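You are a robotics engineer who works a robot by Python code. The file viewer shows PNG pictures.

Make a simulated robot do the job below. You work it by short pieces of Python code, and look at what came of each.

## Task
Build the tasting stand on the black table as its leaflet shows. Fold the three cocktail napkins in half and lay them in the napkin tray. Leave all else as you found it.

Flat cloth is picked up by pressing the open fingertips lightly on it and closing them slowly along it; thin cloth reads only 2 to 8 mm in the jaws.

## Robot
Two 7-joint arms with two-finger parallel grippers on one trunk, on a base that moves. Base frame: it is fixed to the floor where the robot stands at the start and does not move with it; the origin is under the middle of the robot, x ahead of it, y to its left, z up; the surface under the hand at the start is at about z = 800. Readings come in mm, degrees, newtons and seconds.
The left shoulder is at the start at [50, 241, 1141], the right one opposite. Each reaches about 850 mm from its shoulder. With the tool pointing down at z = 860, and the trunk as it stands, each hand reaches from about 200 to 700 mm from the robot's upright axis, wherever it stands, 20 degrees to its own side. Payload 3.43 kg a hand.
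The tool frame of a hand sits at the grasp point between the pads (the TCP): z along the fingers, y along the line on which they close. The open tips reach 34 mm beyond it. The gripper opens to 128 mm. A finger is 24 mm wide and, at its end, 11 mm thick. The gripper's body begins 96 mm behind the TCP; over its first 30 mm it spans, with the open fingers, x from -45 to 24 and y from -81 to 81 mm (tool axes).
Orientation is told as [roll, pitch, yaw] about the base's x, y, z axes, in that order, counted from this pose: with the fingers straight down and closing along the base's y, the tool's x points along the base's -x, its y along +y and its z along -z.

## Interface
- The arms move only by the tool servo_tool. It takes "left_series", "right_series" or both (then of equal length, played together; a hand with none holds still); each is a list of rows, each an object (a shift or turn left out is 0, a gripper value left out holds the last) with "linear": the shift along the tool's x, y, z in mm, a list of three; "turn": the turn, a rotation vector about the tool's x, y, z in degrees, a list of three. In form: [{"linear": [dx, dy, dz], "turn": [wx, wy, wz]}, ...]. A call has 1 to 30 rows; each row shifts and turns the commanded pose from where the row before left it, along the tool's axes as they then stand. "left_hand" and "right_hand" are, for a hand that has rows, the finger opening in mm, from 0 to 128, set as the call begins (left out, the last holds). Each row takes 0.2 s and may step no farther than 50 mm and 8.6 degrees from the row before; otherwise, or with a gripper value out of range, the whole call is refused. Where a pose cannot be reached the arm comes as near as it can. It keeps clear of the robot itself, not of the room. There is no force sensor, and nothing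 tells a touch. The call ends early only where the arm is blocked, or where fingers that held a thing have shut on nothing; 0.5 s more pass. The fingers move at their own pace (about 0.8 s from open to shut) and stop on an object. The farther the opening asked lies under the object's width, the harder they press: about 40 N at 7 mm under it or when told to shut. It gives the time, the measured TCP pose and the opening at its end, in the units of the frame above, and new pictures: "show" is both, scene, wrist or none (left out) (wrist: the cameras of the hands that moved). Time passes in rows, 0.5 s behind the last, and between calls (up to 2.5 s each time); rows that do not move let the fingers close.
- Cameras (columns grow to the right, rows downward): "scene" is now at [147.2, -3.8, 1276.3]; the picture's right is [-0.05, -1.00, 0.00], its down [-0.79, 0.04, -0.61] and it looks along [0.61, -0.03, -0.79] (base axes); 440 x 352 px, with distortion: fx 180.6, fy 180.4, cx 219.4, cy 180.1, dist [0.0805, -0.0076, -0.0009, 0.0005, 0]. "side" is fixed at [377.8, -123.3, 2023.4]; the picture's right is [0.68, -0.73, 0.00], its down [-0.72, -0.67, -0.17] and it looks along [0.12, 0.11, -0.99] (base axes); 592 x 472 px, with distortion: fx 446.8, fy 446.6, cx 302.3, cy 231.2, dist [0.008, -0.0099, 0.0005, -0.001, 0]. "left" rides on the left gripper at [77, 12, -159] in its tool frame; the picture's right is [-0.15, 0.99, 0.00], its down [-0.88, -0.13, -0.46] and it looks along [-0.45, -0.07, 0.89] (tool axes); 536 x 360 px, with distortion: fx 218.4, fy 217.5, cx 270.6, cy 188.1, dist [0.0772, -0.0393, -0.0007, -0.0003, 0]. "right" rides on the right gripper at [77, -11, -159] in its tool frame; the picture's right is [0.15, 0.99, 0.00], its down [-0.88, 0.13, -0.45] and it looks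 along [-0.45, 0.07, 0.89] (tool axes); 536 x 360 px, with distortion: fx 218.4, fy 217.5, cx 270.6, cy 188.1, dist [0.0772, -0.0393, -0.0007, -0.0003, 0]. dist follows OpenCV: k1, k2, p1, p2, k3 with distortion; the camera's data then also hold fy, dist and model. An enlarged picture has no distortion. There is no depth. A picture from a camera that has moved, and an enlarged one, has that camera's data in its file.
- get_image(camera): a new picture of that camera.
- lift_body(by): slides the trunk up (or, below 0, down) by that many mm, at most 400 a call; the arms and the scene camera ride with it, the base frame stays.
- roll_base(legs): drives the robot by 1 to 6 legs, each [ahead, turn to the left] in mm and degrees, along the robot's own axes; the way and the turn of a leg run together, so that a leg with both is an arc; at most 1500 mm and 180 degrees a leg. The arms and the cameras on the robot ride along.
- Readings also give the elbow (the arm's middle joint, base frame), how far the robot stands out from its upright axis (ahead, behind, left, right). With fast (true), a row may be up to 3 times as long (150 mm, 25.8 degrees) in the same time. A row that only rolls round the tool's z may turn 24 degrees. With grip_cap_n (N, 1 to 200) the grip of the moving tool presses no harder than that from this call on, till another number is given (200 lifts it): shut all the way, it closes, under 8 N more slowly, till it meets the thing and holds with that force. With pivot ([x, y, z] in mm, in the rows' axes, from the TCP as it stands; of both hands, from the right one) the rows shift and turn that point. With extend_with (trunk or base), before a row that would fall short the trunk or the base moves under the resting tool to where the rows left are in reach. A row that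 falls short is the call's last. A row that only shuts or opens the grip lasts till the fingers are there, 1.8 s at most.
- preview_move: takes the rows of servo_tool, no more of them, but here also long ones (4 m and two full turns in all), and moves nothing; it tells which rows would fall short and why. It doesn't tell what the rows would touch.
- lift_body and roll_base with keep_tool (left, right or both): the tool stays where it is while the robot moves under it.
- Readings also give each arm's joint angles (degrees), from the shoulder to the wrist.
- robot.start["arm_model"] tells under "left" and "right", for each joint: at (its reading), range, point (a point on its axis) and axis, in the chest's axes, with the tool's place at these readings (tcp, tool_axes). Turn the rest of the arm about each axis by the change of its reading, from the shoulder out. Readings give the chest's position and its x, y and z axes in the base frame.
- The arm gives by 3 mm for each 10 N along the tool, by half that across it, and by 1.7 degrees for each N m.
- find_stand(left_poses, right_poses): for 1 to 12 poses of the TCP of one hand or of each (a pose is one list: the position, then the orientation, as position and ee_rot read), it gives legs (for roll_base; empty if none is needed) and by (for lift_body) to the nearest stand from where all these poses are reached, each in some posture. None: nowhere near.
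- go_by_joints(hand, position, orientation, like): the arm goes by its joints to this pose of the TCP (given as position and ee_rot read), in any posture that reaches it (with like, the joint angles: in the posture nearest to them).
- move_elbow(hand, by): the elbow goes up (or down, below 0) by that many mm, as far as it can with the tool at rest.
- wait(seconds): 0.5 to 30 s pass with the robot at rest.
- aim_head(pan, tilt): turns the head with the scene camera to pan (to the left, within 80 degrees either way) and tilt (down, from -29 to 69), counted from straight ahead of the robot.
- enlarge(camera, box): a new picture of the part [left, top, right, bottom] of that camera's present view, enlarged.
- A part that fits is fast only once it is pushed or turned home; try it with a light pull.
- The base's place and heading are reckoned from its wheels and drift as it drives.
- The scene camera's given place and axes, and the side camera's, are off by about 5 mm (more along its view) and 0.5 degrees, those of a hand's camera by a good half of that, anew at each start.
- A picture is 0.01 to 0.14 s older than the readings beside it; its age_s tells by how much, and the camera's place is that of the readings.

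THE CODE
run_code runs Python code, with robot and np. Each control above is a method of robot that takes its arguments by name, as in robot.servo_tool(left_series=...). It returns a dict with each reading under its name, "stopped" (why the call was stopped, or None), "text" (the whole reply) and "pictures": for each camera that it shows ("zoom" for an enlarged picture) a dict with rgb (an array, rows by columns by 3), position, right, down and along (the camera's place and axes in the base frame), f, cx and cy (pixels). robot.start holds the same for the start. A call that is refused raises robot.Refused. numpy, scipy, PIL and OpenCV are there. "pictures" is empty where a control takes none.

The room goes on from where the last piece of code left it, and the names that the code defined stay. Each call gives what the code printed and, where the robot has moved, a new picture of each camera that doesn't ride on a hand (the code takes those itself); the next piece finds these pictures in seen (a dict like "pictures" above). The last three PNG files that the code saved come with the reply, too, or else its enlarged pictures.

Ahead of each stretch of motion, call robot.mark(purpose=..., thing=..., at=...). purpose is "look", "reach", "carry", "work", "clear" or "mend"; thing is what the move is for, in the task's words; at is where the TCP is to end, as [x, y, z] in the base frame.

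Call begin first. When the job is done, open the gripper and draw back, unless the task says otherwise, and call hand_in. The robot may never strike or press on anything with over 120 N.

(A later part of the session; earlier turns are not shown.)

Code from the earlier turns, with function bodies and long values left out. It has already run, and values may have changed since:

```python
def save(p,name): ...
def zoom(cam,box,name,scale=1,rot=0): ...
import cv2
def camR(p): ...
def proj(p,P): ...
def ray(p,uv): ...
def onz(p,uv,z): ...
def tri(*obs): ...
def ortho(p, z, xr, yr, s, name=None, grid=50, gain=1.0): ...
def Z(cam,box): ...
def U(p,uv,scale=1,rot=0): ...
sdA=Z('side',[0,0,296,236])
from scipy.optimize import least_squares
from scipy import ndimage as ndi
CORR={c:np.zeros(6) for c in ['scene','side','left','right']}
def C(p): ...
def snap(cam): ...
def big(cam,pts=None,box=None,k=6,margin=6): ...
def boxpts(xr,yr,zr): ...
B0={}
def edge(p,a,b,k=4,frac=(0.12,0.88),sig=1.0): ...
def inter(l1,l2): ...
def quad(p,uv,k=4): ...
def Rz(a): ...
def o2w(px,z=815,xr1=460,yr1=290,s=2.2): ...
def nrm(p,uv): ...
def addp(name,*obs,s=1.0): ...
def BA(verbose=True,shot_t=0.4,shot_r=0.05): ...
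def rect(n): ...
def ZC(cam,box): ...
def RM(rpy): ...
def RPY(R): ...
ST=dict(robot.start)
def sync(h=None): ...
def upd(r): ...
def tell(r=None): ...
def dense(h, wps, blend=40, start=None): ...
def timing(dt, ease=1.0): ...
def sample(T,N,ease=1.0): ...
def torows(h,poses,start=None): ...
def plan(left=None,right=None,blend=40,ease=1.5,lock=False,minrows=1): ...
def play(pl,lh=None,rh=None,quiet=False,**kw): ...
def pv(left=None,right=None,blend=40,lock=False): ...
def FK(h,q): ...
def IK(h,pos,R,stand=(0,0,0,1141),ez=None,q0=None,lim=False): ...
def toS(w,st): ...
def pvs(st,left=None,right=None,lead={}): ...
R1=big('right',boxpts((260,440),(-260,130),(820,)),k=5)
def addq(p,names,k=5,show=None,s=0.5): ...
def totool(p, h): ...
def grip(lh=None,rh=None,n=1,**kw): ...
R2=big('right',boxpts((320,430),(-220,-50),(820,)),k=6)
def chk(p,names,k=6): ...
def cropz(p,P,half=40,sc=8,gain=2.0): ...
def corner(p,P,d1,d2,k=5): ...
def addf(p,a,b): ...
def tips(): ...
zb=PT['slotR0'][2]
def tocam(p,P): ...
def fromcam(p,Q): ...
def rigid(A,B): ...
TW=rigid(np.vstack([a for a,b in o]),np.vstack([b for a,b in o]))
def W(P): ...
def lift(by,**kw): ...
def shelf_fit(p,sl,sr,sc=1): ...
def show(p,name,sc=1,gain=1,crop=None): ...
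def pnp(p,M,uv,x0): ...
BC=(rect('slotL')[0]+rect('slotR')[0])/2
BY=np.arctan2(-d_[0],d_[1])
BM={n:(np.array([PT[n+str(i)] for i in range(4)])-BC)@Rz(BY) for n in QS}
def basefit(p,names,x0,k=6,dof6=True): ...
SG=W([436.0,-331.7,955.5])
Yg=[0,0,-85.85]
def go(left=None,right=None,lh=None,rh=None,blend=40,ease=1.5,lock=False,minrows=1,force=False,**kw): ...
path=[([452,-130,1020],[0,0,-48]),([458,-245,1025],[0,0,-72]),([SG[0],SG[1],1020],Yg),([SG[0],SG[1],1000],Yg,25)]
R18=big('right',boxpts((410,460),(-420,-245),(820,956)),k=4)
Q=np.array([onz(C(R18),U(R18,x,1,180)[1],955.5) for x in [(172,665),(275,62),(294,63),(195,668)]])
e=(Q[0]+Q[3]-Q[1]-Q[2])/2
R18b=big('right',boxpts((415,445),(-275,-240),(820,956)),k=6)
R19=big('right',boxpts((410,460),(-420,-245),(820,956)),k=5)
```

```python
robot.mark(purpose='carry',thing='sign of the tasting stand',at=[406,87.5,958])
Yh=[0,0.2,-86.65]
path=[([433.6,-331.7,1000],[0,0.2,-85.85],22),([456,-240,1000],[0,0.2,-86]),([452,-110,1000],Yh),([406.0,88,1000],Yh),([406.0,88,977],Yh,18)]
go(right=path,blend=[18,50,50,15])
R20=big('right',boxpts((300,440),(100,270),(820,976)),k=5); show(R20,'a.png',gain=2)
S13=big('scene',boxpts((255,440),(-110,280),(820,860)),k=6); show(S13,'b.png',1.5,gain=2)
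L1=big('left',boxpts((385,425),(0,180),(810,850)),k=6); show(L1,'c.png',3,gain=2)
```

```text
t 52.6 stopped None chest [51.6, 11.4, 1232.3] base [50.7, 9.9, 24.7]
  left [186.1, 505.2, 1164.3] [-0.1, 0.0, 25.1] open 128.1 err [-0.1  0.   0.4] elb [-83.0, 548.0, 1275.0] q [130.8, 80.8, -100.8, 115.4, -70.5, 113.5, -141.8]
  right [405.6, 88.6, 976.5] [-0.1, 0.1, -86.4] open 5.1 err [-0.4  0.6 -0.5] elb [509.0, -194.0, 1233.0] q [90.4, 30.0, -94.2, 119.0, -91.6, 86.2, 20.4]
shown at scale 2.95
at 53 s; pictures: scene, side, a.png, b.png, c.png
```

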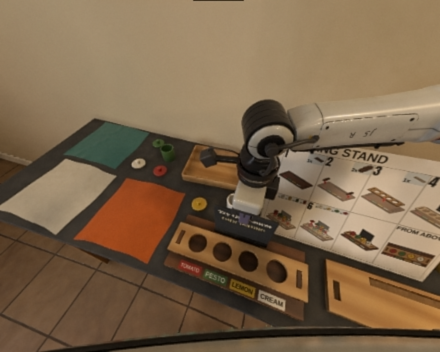

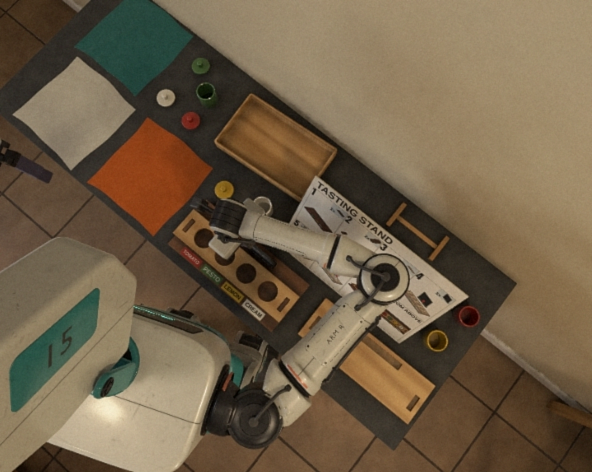

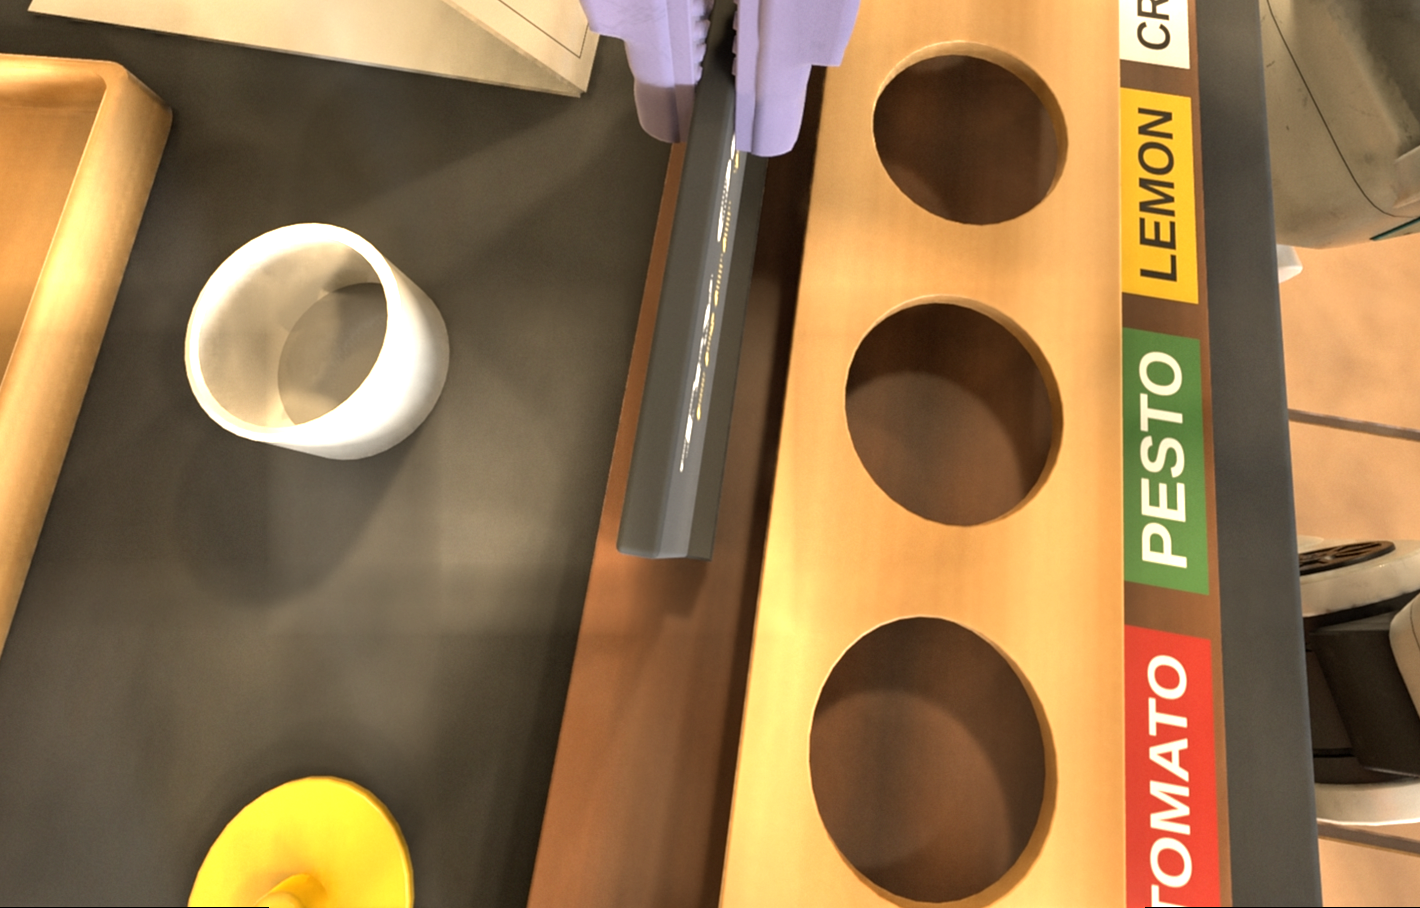

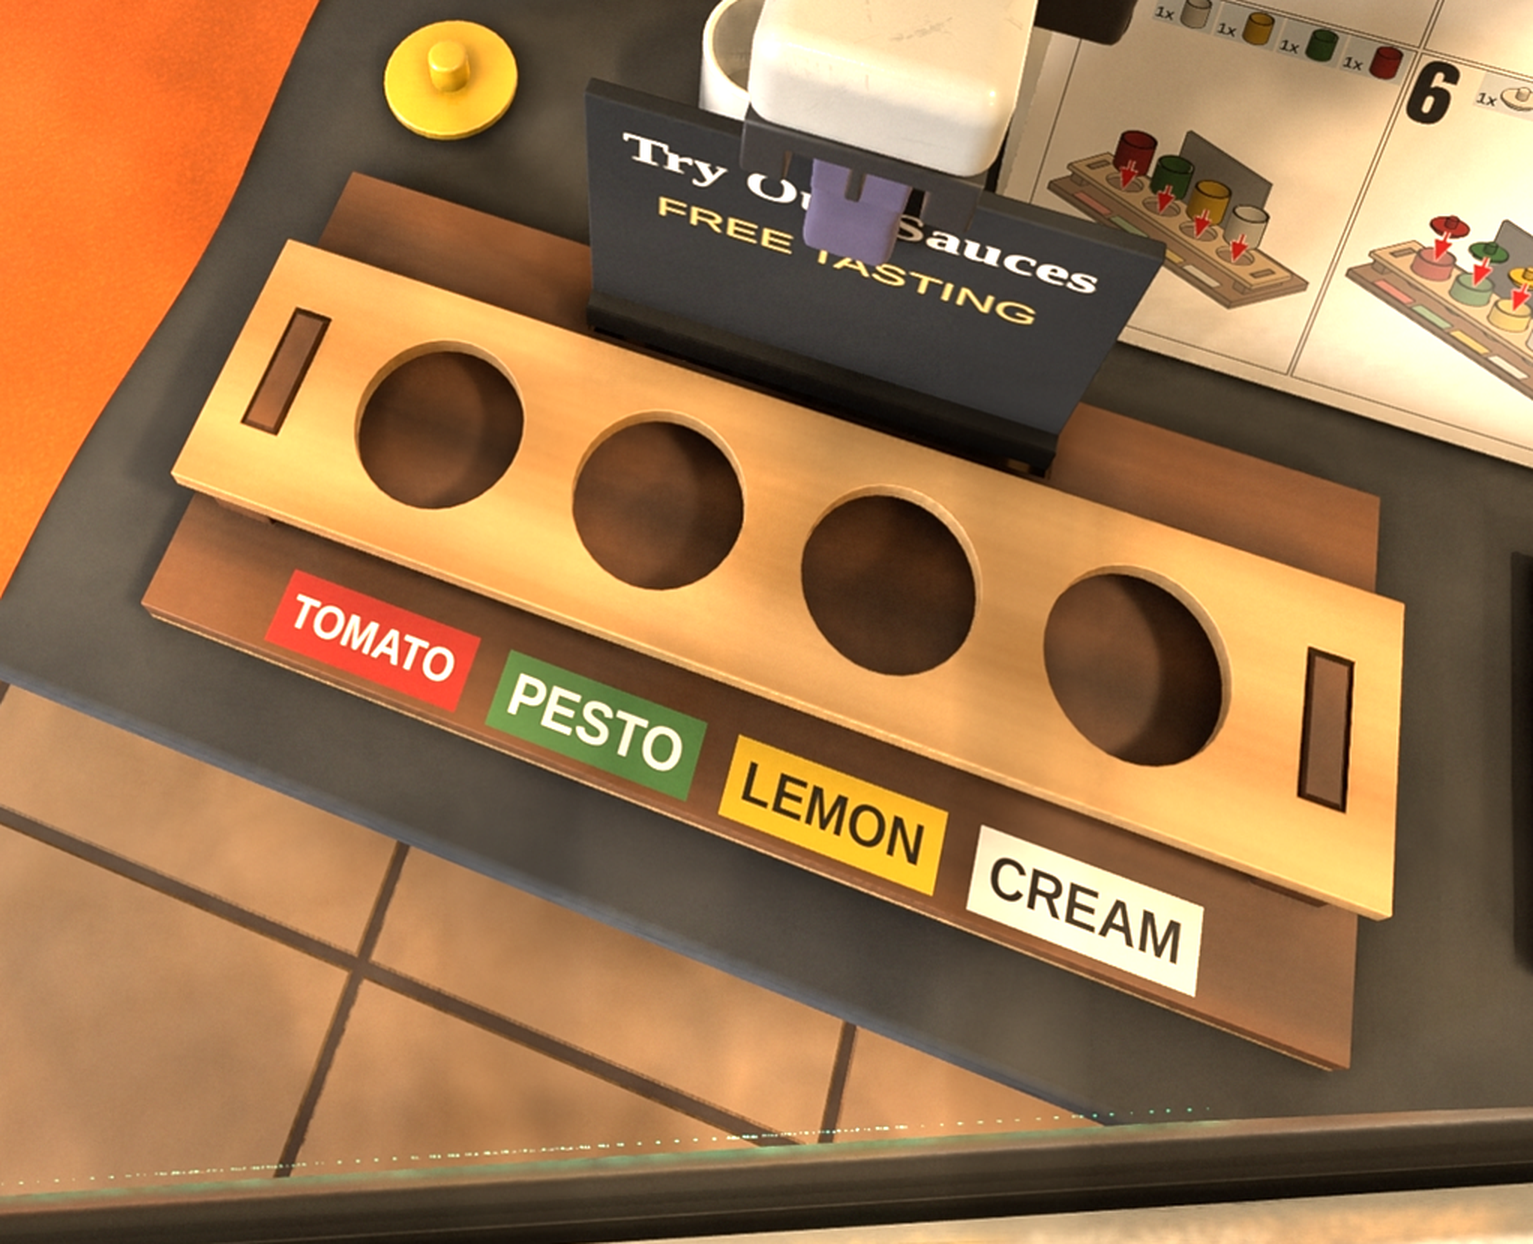

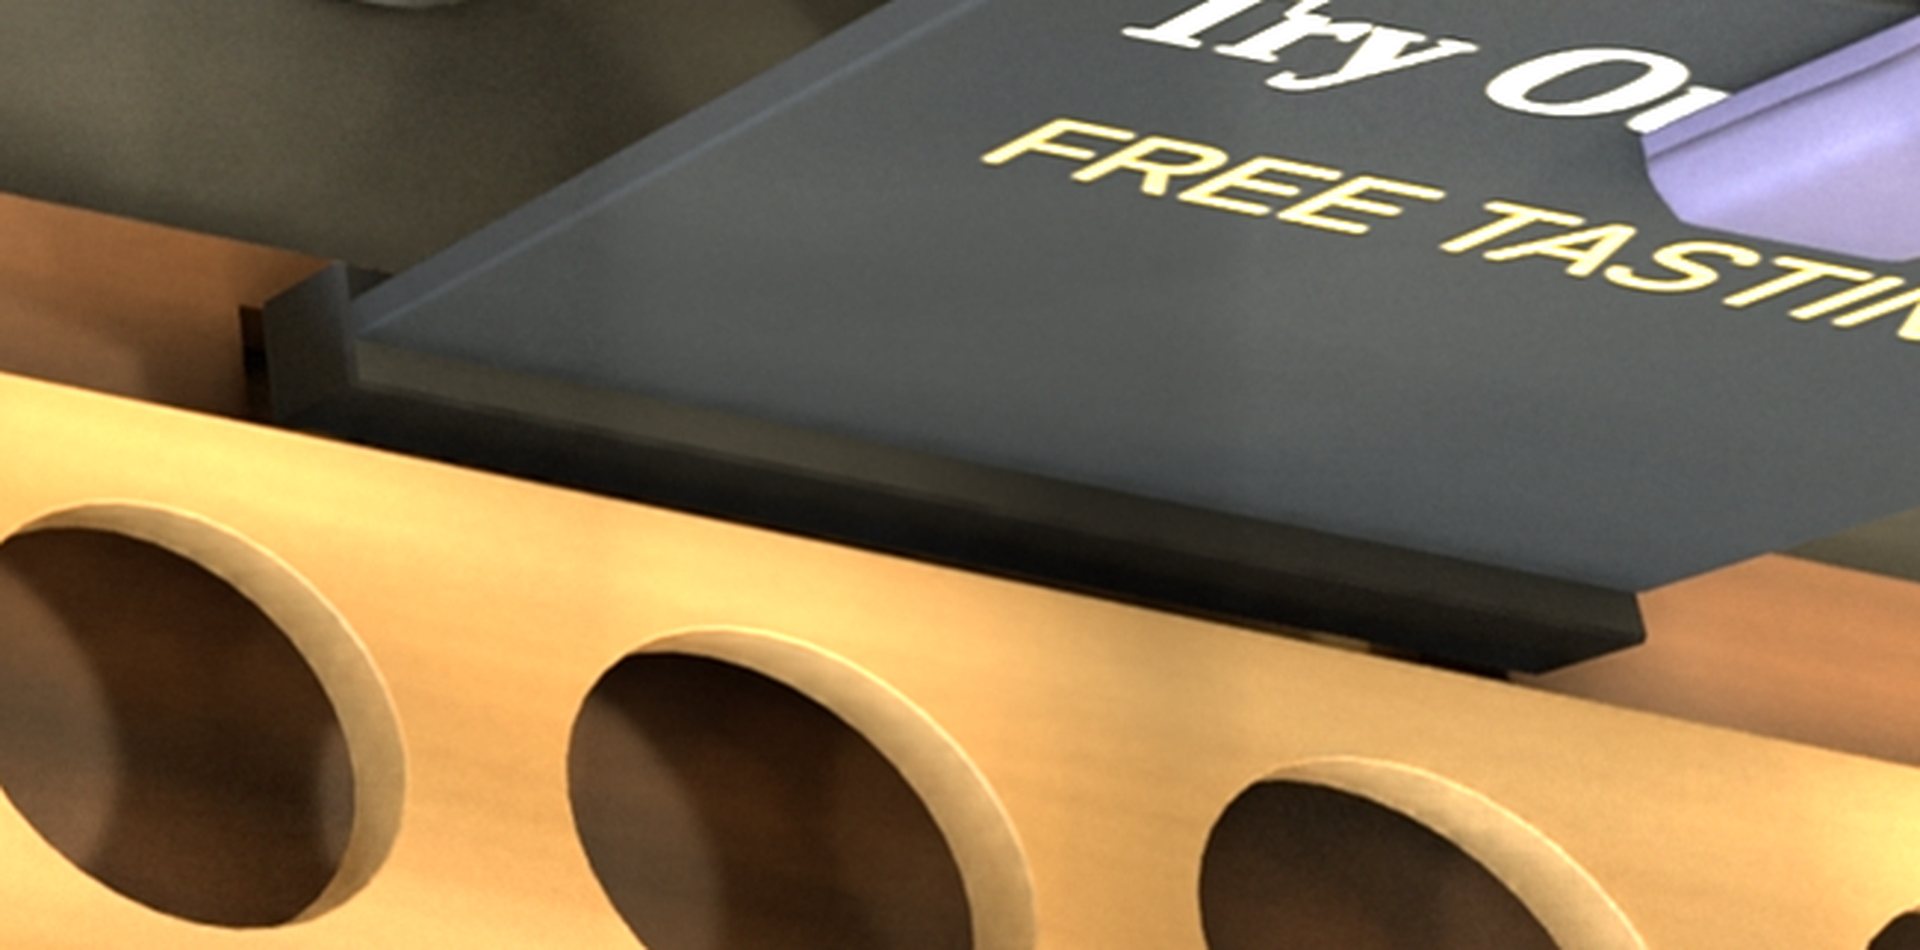

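```python
c=C(R20); u=lambda x:np.array(U(R20,x,1,180)[1])
def cpx(p,a,b1,b2,k=3):
    return inter(edge(p,a,b1,k),edge(p,a,b2,k))
pts={'pes3':((1210,594),(1130,582),(1205,460)),'pes2':((1201,338),(1128,328),(1205,460)),'lem3':((1199,303),(1128,293),(1195,200)),'lem2':((1191,96),(1125,88),(1195,200)),'tom2':((1212,638),(1130,626),(1217,800)),'cre3':((1190,68),(1125,60),(1188,5))}
M=np.array([BM[n[:3]][int(n[3])] for n in pts]); uv=np.array([cpx(R20,*[u(x) for x in v]) for v in pts.values()])
# base back edge in the base's own frame, from the earlier pictures
be=[]
for p in [B0['left'],B0['right'],B0['scene']]:
    a=proj(C(p),np.array([[84,170,0],[84,-170,0]])@Rz(BY).T+BC); e=edge(p,a[0],a[1],8); be.append([((onz(C(p),x,BC[2])-BC)@Rz(BY))[0] for x in e[:2]])
print('back edge',np.array(be)); bx=np.median(be)
e=edge(R20,u((529,900)),u((668,165)),4)
def f(x):
    R=Rz(np.radians(x[3])); r=(proj(c,M@R.T+x[:3])-uv).ravel()
    return np.r_[r,[4*(((onz(c,q,x[2])-x[:3])@R)[0]-bx) for q in e[:2]],(x[2]-819.2)/1.0]
s=least_squares(f,[341,83,819.2,3.26]); xb2=s.x; print(xb2,s.fun)
Rb=Rz(np.radians(xb2[3])); toB=lambda P:(np.array(P)-xb2[:3])@Rb
fe=edge(R20,u((711,559)),u((763,170)),4); le=edge(R20,u((711,559)),u((665,558)),3)
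for z in [836,838,840]: print(z,'front edge',toB(onz(c,fe[0],z)),toB(onz(c,fe[1],z)),'corner',toB(onz(c,inter(fe,le),z)))
print('slot',BM['slotS'])
print('top corners',toB(onz(c,u((617,551)),972)),toB(onz(c,u((660,556)),972)))
a,_=cropz(R20,onz(c,u((680,550)),838),70,7,3); a.rotate(180).save('a.png')
```

```text
back edge [[84.67 84.96]
 [85.3  85.34]
 [85.34 85.39]]
[340.03  84.02 819.08   3.28] [-0.46  0.09  0.13 -0.02  0.13  0.01  0.15 -0.38 -0.39  0.32  0.04 -0.21 -0.45 -0.01 -0.12]
836 front edge [54.91 70.22 16.92] [55.34 -5.36 16.92] corner [54.85 80.28 16.92]
838 front edge [54.9  70.29 18.92] [55.32 -4.79 18.92] corner [54.84 80.28 18.92]
840 front edge [54.89 70.35 20.92] [55.31 -4.23 20.92] corner [54.83 80.27 20.92]
slot [[ 74.42  80.89   0.  ]
 [ 74.41 -80.67   0.  ]
 [ 55.4  -80.59   0.  ]
 [ 55.47  80.84   0.  ]]
top corners [ 66.67  81.12 152.92] [ 60.88  80.81 152.92]
at 53 s; pictures: a.png
```

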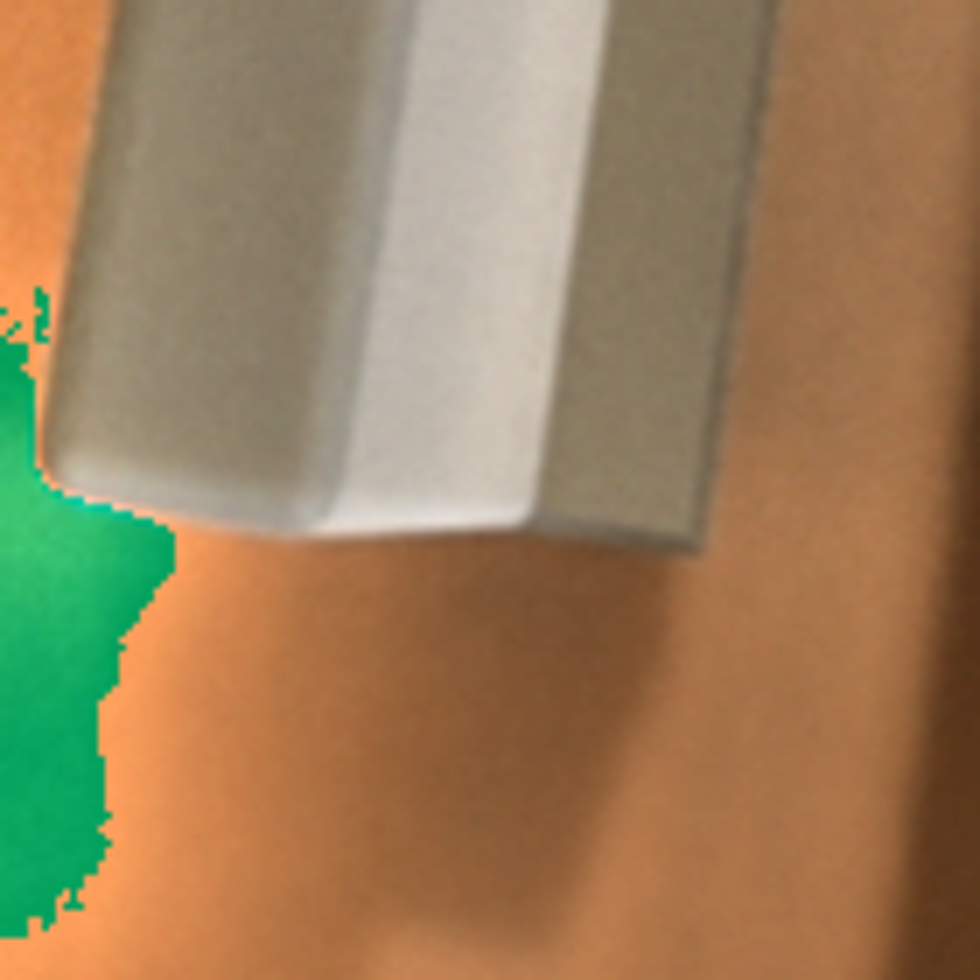

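```python
robot.mark(purpose='work',thing='sign, set into its slot',at=[406.3,88.4,958])
Yh=[0,0.2,-86.95]
go(right=[([406.65,87.9,974.5],Yh,2),([406.65,87.9,966],Yh,4)],blend=0,ease=0.7)
```

```text
t 53.8 stopped None chest [51.7, 11.2, 1232.3] base [50.7, 9.9, 24.7]
  left [186.2, 505.0, 1164.6] [0.0, 0.0, 25.1] open 128.1 err [ 0.  -0.2  0.7] elb [-83.0, 548.0, 1275.0] q [130.8, 80.8, -100.8, 115.4, -70.5, 113.5, -141.8]
  right [405.9, 87.4, 965.2] [-0.1, 0.1, -86.9] open 5.1 err [-0.8 -0.5 -0.8] elb [509.0, -194.0, 1226.0] q [89.2, 30.1, -95.2, 118.9, -93.3, 85.3, 20.8]
at 54 s; pictures: scene, side
```

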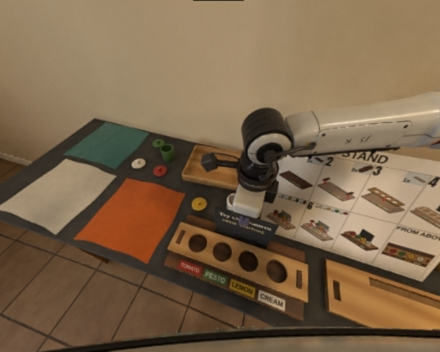

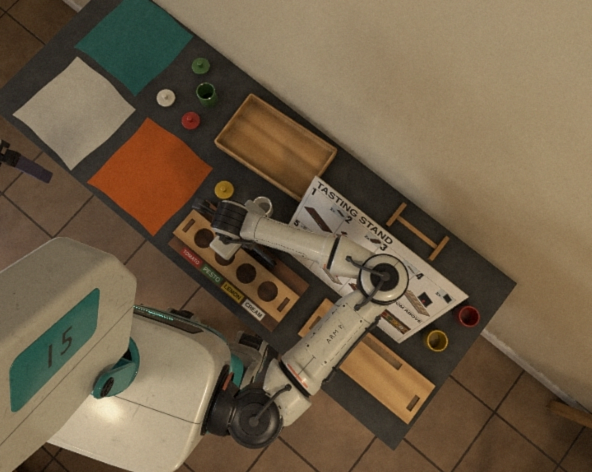

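```python
L2=big('left',boxpts((385,425),(0,180),(810,850)),k=6); show(L2,'a.png',2.9,gain=2)
R21=big('right',boxpts((380,425),(140,185),(820,960)),k=6); show(R21,'b.png',2,gain=2)
```

```text
at 54 s; pictures: a.png, b.png
```

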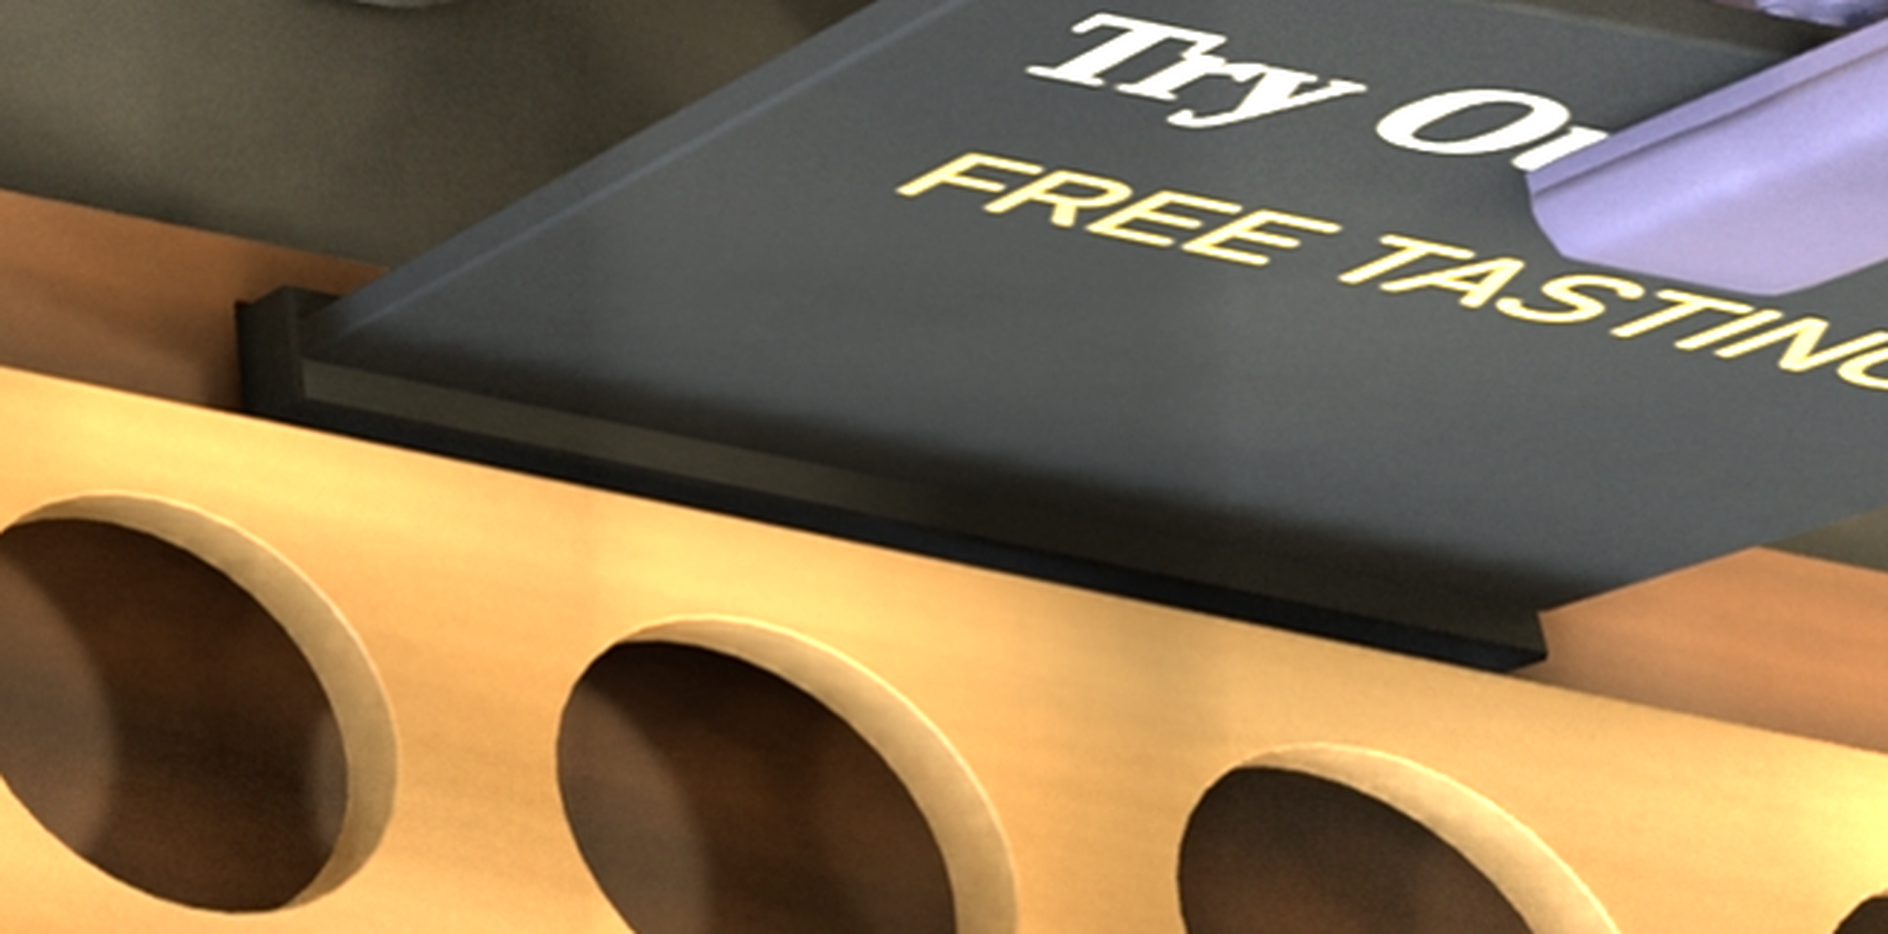

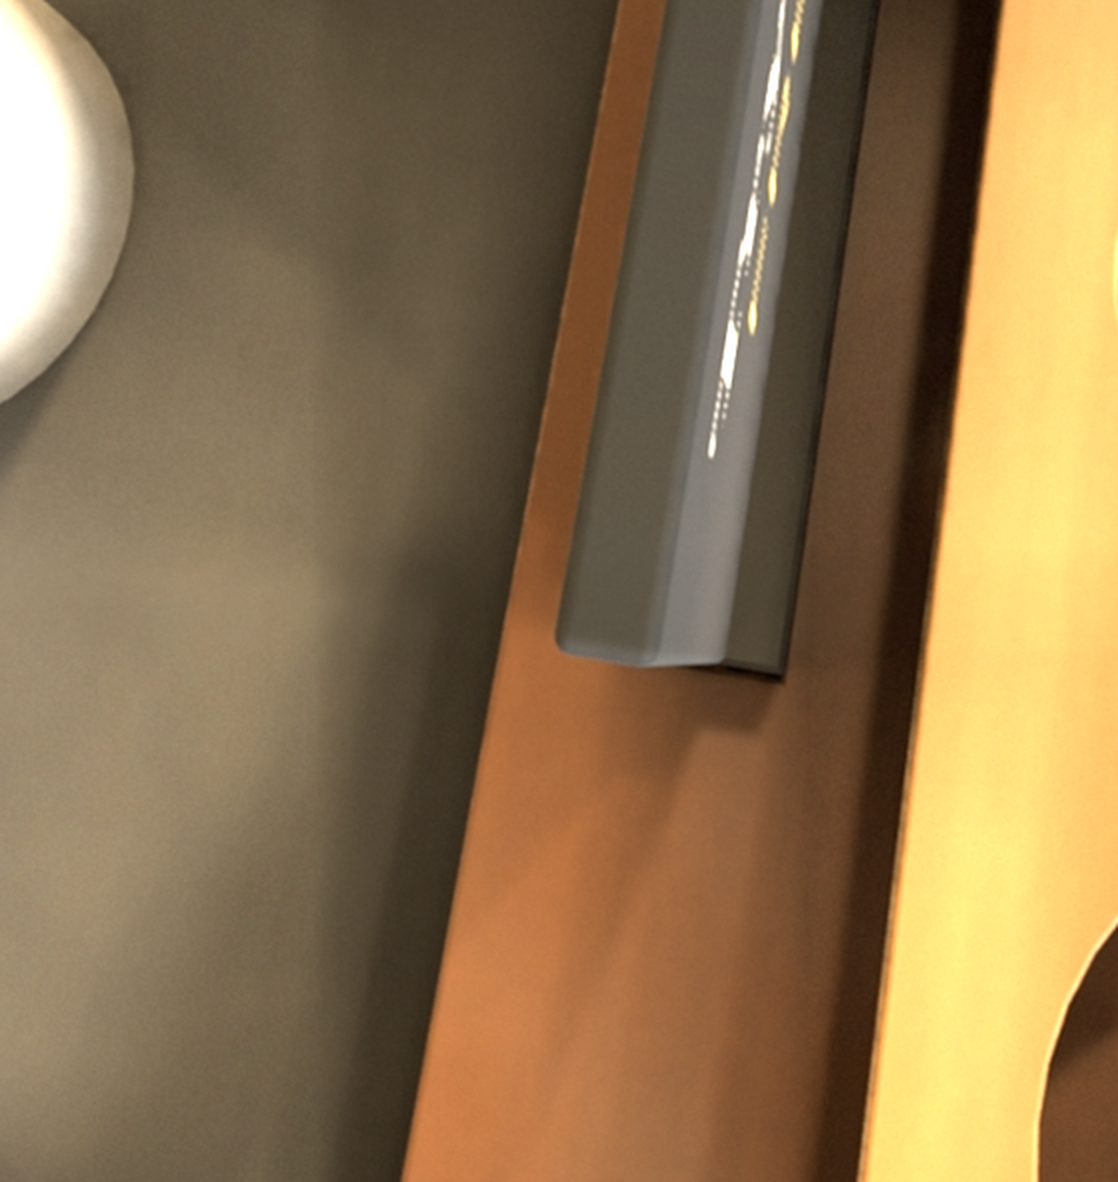

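```python
go(right=[([406.65,88.3,952],Yh,6)],ease=0.7)
L3=big('left',boxpts((385,425),(0,180),(810,850)),k=6); show(L3,'a.png',2.5,gain=2)
```

```text
t 54.7 stopped None chest [50.3, 10.4, 1232.7] base [50.7, 9.8, 24.7]
  left [185.1, 504.3, 1164.9] [0.0, -0.1, 25.1] open 128.1 err [-1.1 -0.9  1. ] elb [-84.0, 548.0, 1275.0] q [130.7, 80.8, -100.8, 115.5, -70.5, 113.5, -141.8]
  right [405.9, 87.4, 960.6] [0.0, 0.1, -86.9] open 5.1 err [-0.8 -0.9  8.6] elb [509.0, -194.0, 1223.0] q [88.5, 30.1, -95.6, 118.6, -94.2, 84.9, 20.7]
at 55 s; pictures: scene, side, a.png
```

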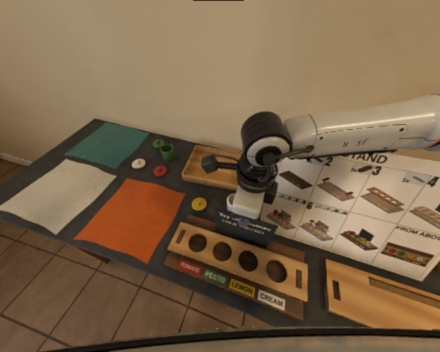

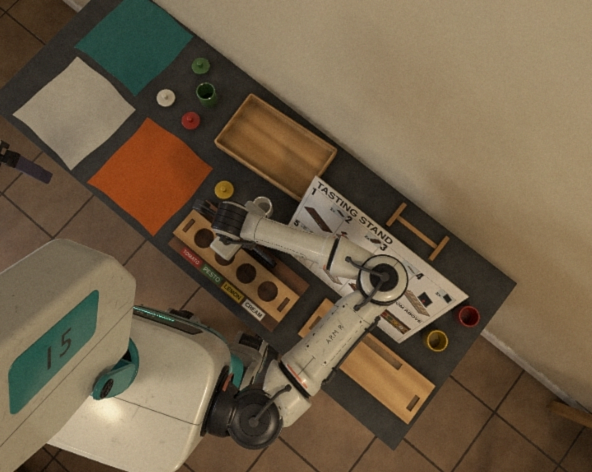

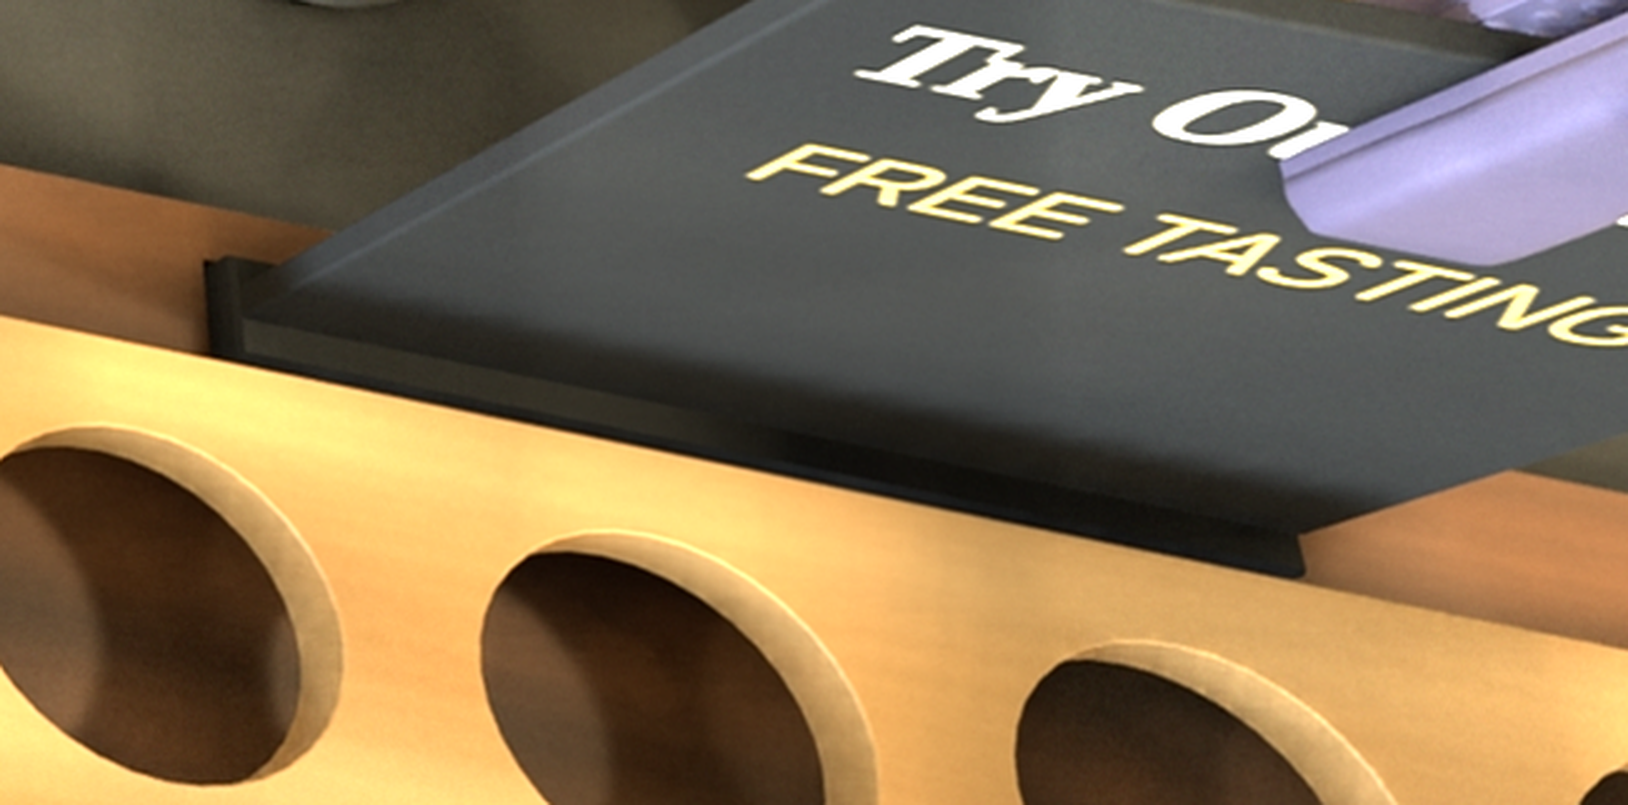

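```python
def vdepth(p,top,bot,z):
    P=onz(C(p),top,z); s=least_squares(lambda h:proj(C(p),P-[0,0,h[0]])[0]-np.array(bot),[10.]); return s.x[0].round(2),s.fun.round(1)
print('sign slot depth R1',vdepth(R1,U(R1,(178,87),1,180)[1],U(R1,(217,114),1,180)[1],zb))
print('post slot depth R2',vdepth(R2,U(R2,(336,326),1,180)[1],U(R2,(361,355),1,180)[1],zb))
print('foot height L1',vdepth(L1,U(L1,(341,260),2.95,180)[1],U(L1,(263,303),2.95,180)[1],839.5),vdepth(L1,U(L1,(1647,636),2.95,180)[1],U(L1,(1537,674),2.95,180)[1],839.5))
print('foot above base now',vdepth(L3,U(L3,(236,257),2.5,180)[1],U(L3,(211,267),2.5,180)[1],822))
print('foot above base before',vdepth(L2,U(L2,(293,285),2.9,180)[1],U(L2,(245,309),2.9,180)[1],827))
S14=big('scene',boxpts((420,450),(-330,-240),(805,822)),k=6); show(S14,'a.png',3,gain=2)
D11=big('side',boxpts((410,470),(-420,-240),(805,822)),k=6); show(D11,'b.png',2,gain=2)
```

```text
sign slot depth R1 (np.float64(11.37), array([-0.5,  0.8]))
post slot depth R2 (np.float64(11.19), array([-0.4,  0.4]))
foot height L1 (np.float64(16.26), array([-0.2, -0.4])) (np.float64(15.39), array([0.4, 1.4]))
foot above base now (np.float64(5.97), array([-0.8, -1.3]))
foot above base before (np.float64(10.23), array([-0.5, -0.9]))
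at 55 s; pictures: a.png, b.png
```

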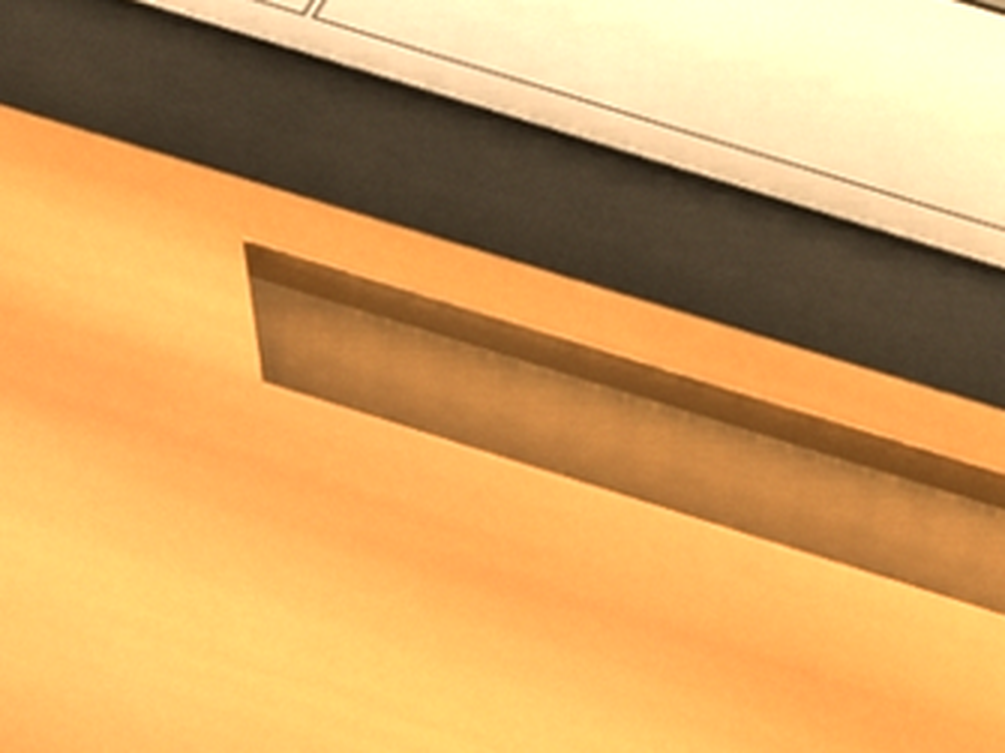

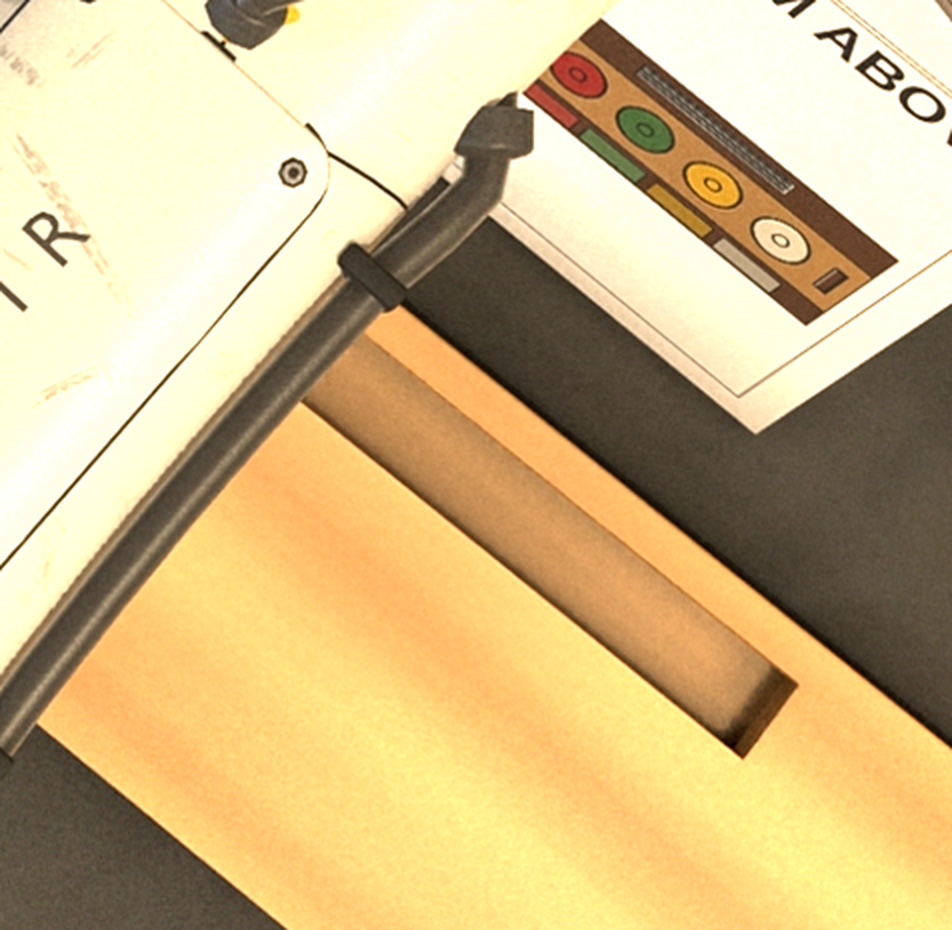

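```python
robot.mark(purpose='clear',thing='sign',at=[406,88,1010])
play({'right':[(np.array([406.3,87.9,960.5]),RM(Yh))]},rh=40)
def circ_pts(p,c0,r,z,k=5,arc=(0,360),n=90,minq=0.35):
    key='_f1.0'
    if key not in p: p[key]=cv2.GaussianBlur(np.sqrt(p['rgb'].astype(np.float32)+4),(0,0),1.0)
    a=np.radians(np.linspace(arc[0],arc[1],n,endpoint=False)); c=C(p)
    P=np.stack([c0[0]+r*np.cos(a),c0[1]+r*np.sin(a),np.full(n,z)],1); P2=np.stack([c0[0]+(r+1)*np.cos(a),c0[1]+(r+1)*np.sin(a),np.full(n,z)],1)
    u=proj(c,P); d=proj(c,P2)-u; d/=np.linalg.norm(d,axis=1)[:,None]
    ss=np.arange(-k,k+.01,0.25); X=u[:,None]+ss[None,:,None]*d[:,None]
    v=np.stack([ndi.map_coordinates(p[key][...,ch],[X[...,1],X[...,0]],order=1,mode='nearest') for ch in range(3)],-1)
    g=np.linalg.norm(ndi.gaussian_filter1d(v,2,axis=1,order=1),axis=2); j=g.argmax(1); q=g.max(1)
    ok=(q>minq*np.percentile(q,75))&(j>0)&(j<len(ss)-1)
    return X[np.arange(n),j][ok]
def circ_fit(obs,x0,fix={}):
    # obs: (picture, pixels, to-frame function); x=(cx,cy,z,r)
    def f(x):
        x=x.copy()
        out=[]
        for p,uv in obs:
            c=C(p); R=camR(c); d=np.c_[(uv[:,0]-c['cx'])/c['f'],(uv[:,1]-c['cy'])/c['f'],np.ones(len(uv))]@R
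            P=c['position']+d*((x[2]-c['position'][2])/d[:,2])[:,None]
            out.append(np.linalg.norm(P[:,:2]-x[:2],axis=1)-x[3])
        return np.r_[np.concatenate(out),[(x[i]-v)*30 for i,v in fix.items()]]
    s=least_squares(f,x0,loss='soft_l1',f_scale=0.2); return s.x,np.median(np.abs(s.fun))
def circle(ps,x0,fix={},ks=(6,3,1.5),arc=(0,360),verbose=True):
    x=np.array(x0,float)
    for k in ks:
        obs=[(p,circ_pts(p,x[:2],x[3],x[2],k,arc)) for p in ps]; x,e=circ_fit(obs,x,fix)
    if verbose: print('circle',x,'med %.2f'%e,[len(o[1]) for o in obs])
    return x
def drawc(p,xs,name,sc=1,gain=1.5):
    q=dict(p); im=np.clip(p['rgb']*gain,0,255).astype(np.uint8); im=cv2.resize(im,None,fx=sc,fy=sc,interpolation=cv2.INTER_CUBIC)
    for x in xs:
        a=np.radians(np.arange(0,360,6)); u=(proj(C(p),np.stack([x[0]+x[3]*np.cos(a),x[1]+x[3]*np.sin(a),np.full(len(a),x[2])],1))+.5)*sc-.5
        for w in u: cv2.circle(im,tuple(int(round(t)) for t in w),1,(0,255,255),-1)
    q['rgb']=im; show(q,name)
def ODO(p):
    # the fixed camera's picture, told in the present odometry frame
    c=C(p); q=dict(p); R=Rz(TW[0]); q['position']=R@c['position']+TW[1]
    for k in('right','down','along'): q[k]=R@c[k]
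    q['cam']='none'; return q
CORR['none']=np.zeros(6)
D12=ODO(big('side',boxpts((515,700),(-490,-390),(800,862)),k=6))
pr=[U(R20,x,1,180)[1] for x in [(186,355),(310,223),(260,441),(399,310)]]
Ds=ODO(sdA)
xw=circle([R20],[502,140,860,25.5],fix={2:860},arc=(-70,70)); xw=circle([R20,L3][:1],xw,fix={2:860},ks=(2,))
drawc(R20,[xw,[xw[0],xw[1],800,xw[3]]],'a.png',1,1)
xy=circle([D12,R19],[552,-430,860,25.5]); xr=circle([D12],[655,-448,860,25.5],fix={2:xy[2]},ks=(10,5,2)); drawc(D12,[xy,xr],'b.png',2); drawc(R19,[xy,[xy[0],xy[1],800,xy[3]]],'c.png',1)
```

```text
t 55.5 stopped None chest [51.5, 11.2, 1232.2] base [50.7, 9.9, 24.7]
  left [186.0, 505.0, 1164.8] [0.0, 0.0, 25.1] open 128.1 err [-0.2 -0.2  0.9] elb [-83.0, 549.0, 1275.0] q [130.8, 80.7, -100.8, 115.4, -70.4, 113.6, -141.8]
  right [405.9, 87.5, 959.6] [0.0, 0.1, -86.9] open 40.2 err [-0.4 -0.4 -0.9] elb [509.0, -194.0, 1223.0] q [88.5, 30.1, -95.6, 118.9, -94.3, 84.9, 20.9]
circle [501.25 140.01 860.    26.02] med 0.00 [90]
circle [501.26 140.05 860.    26.01] med 0.03 [66]
circle [ 551.31 -430.35  859.02   26.04] med 0.06 [90, 68]
circle [ 653.73 -449.79  859.02   24.31] med 0.31 [85]
at 56 s; pictures: scene, side, a.png, b.png, c.png
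```

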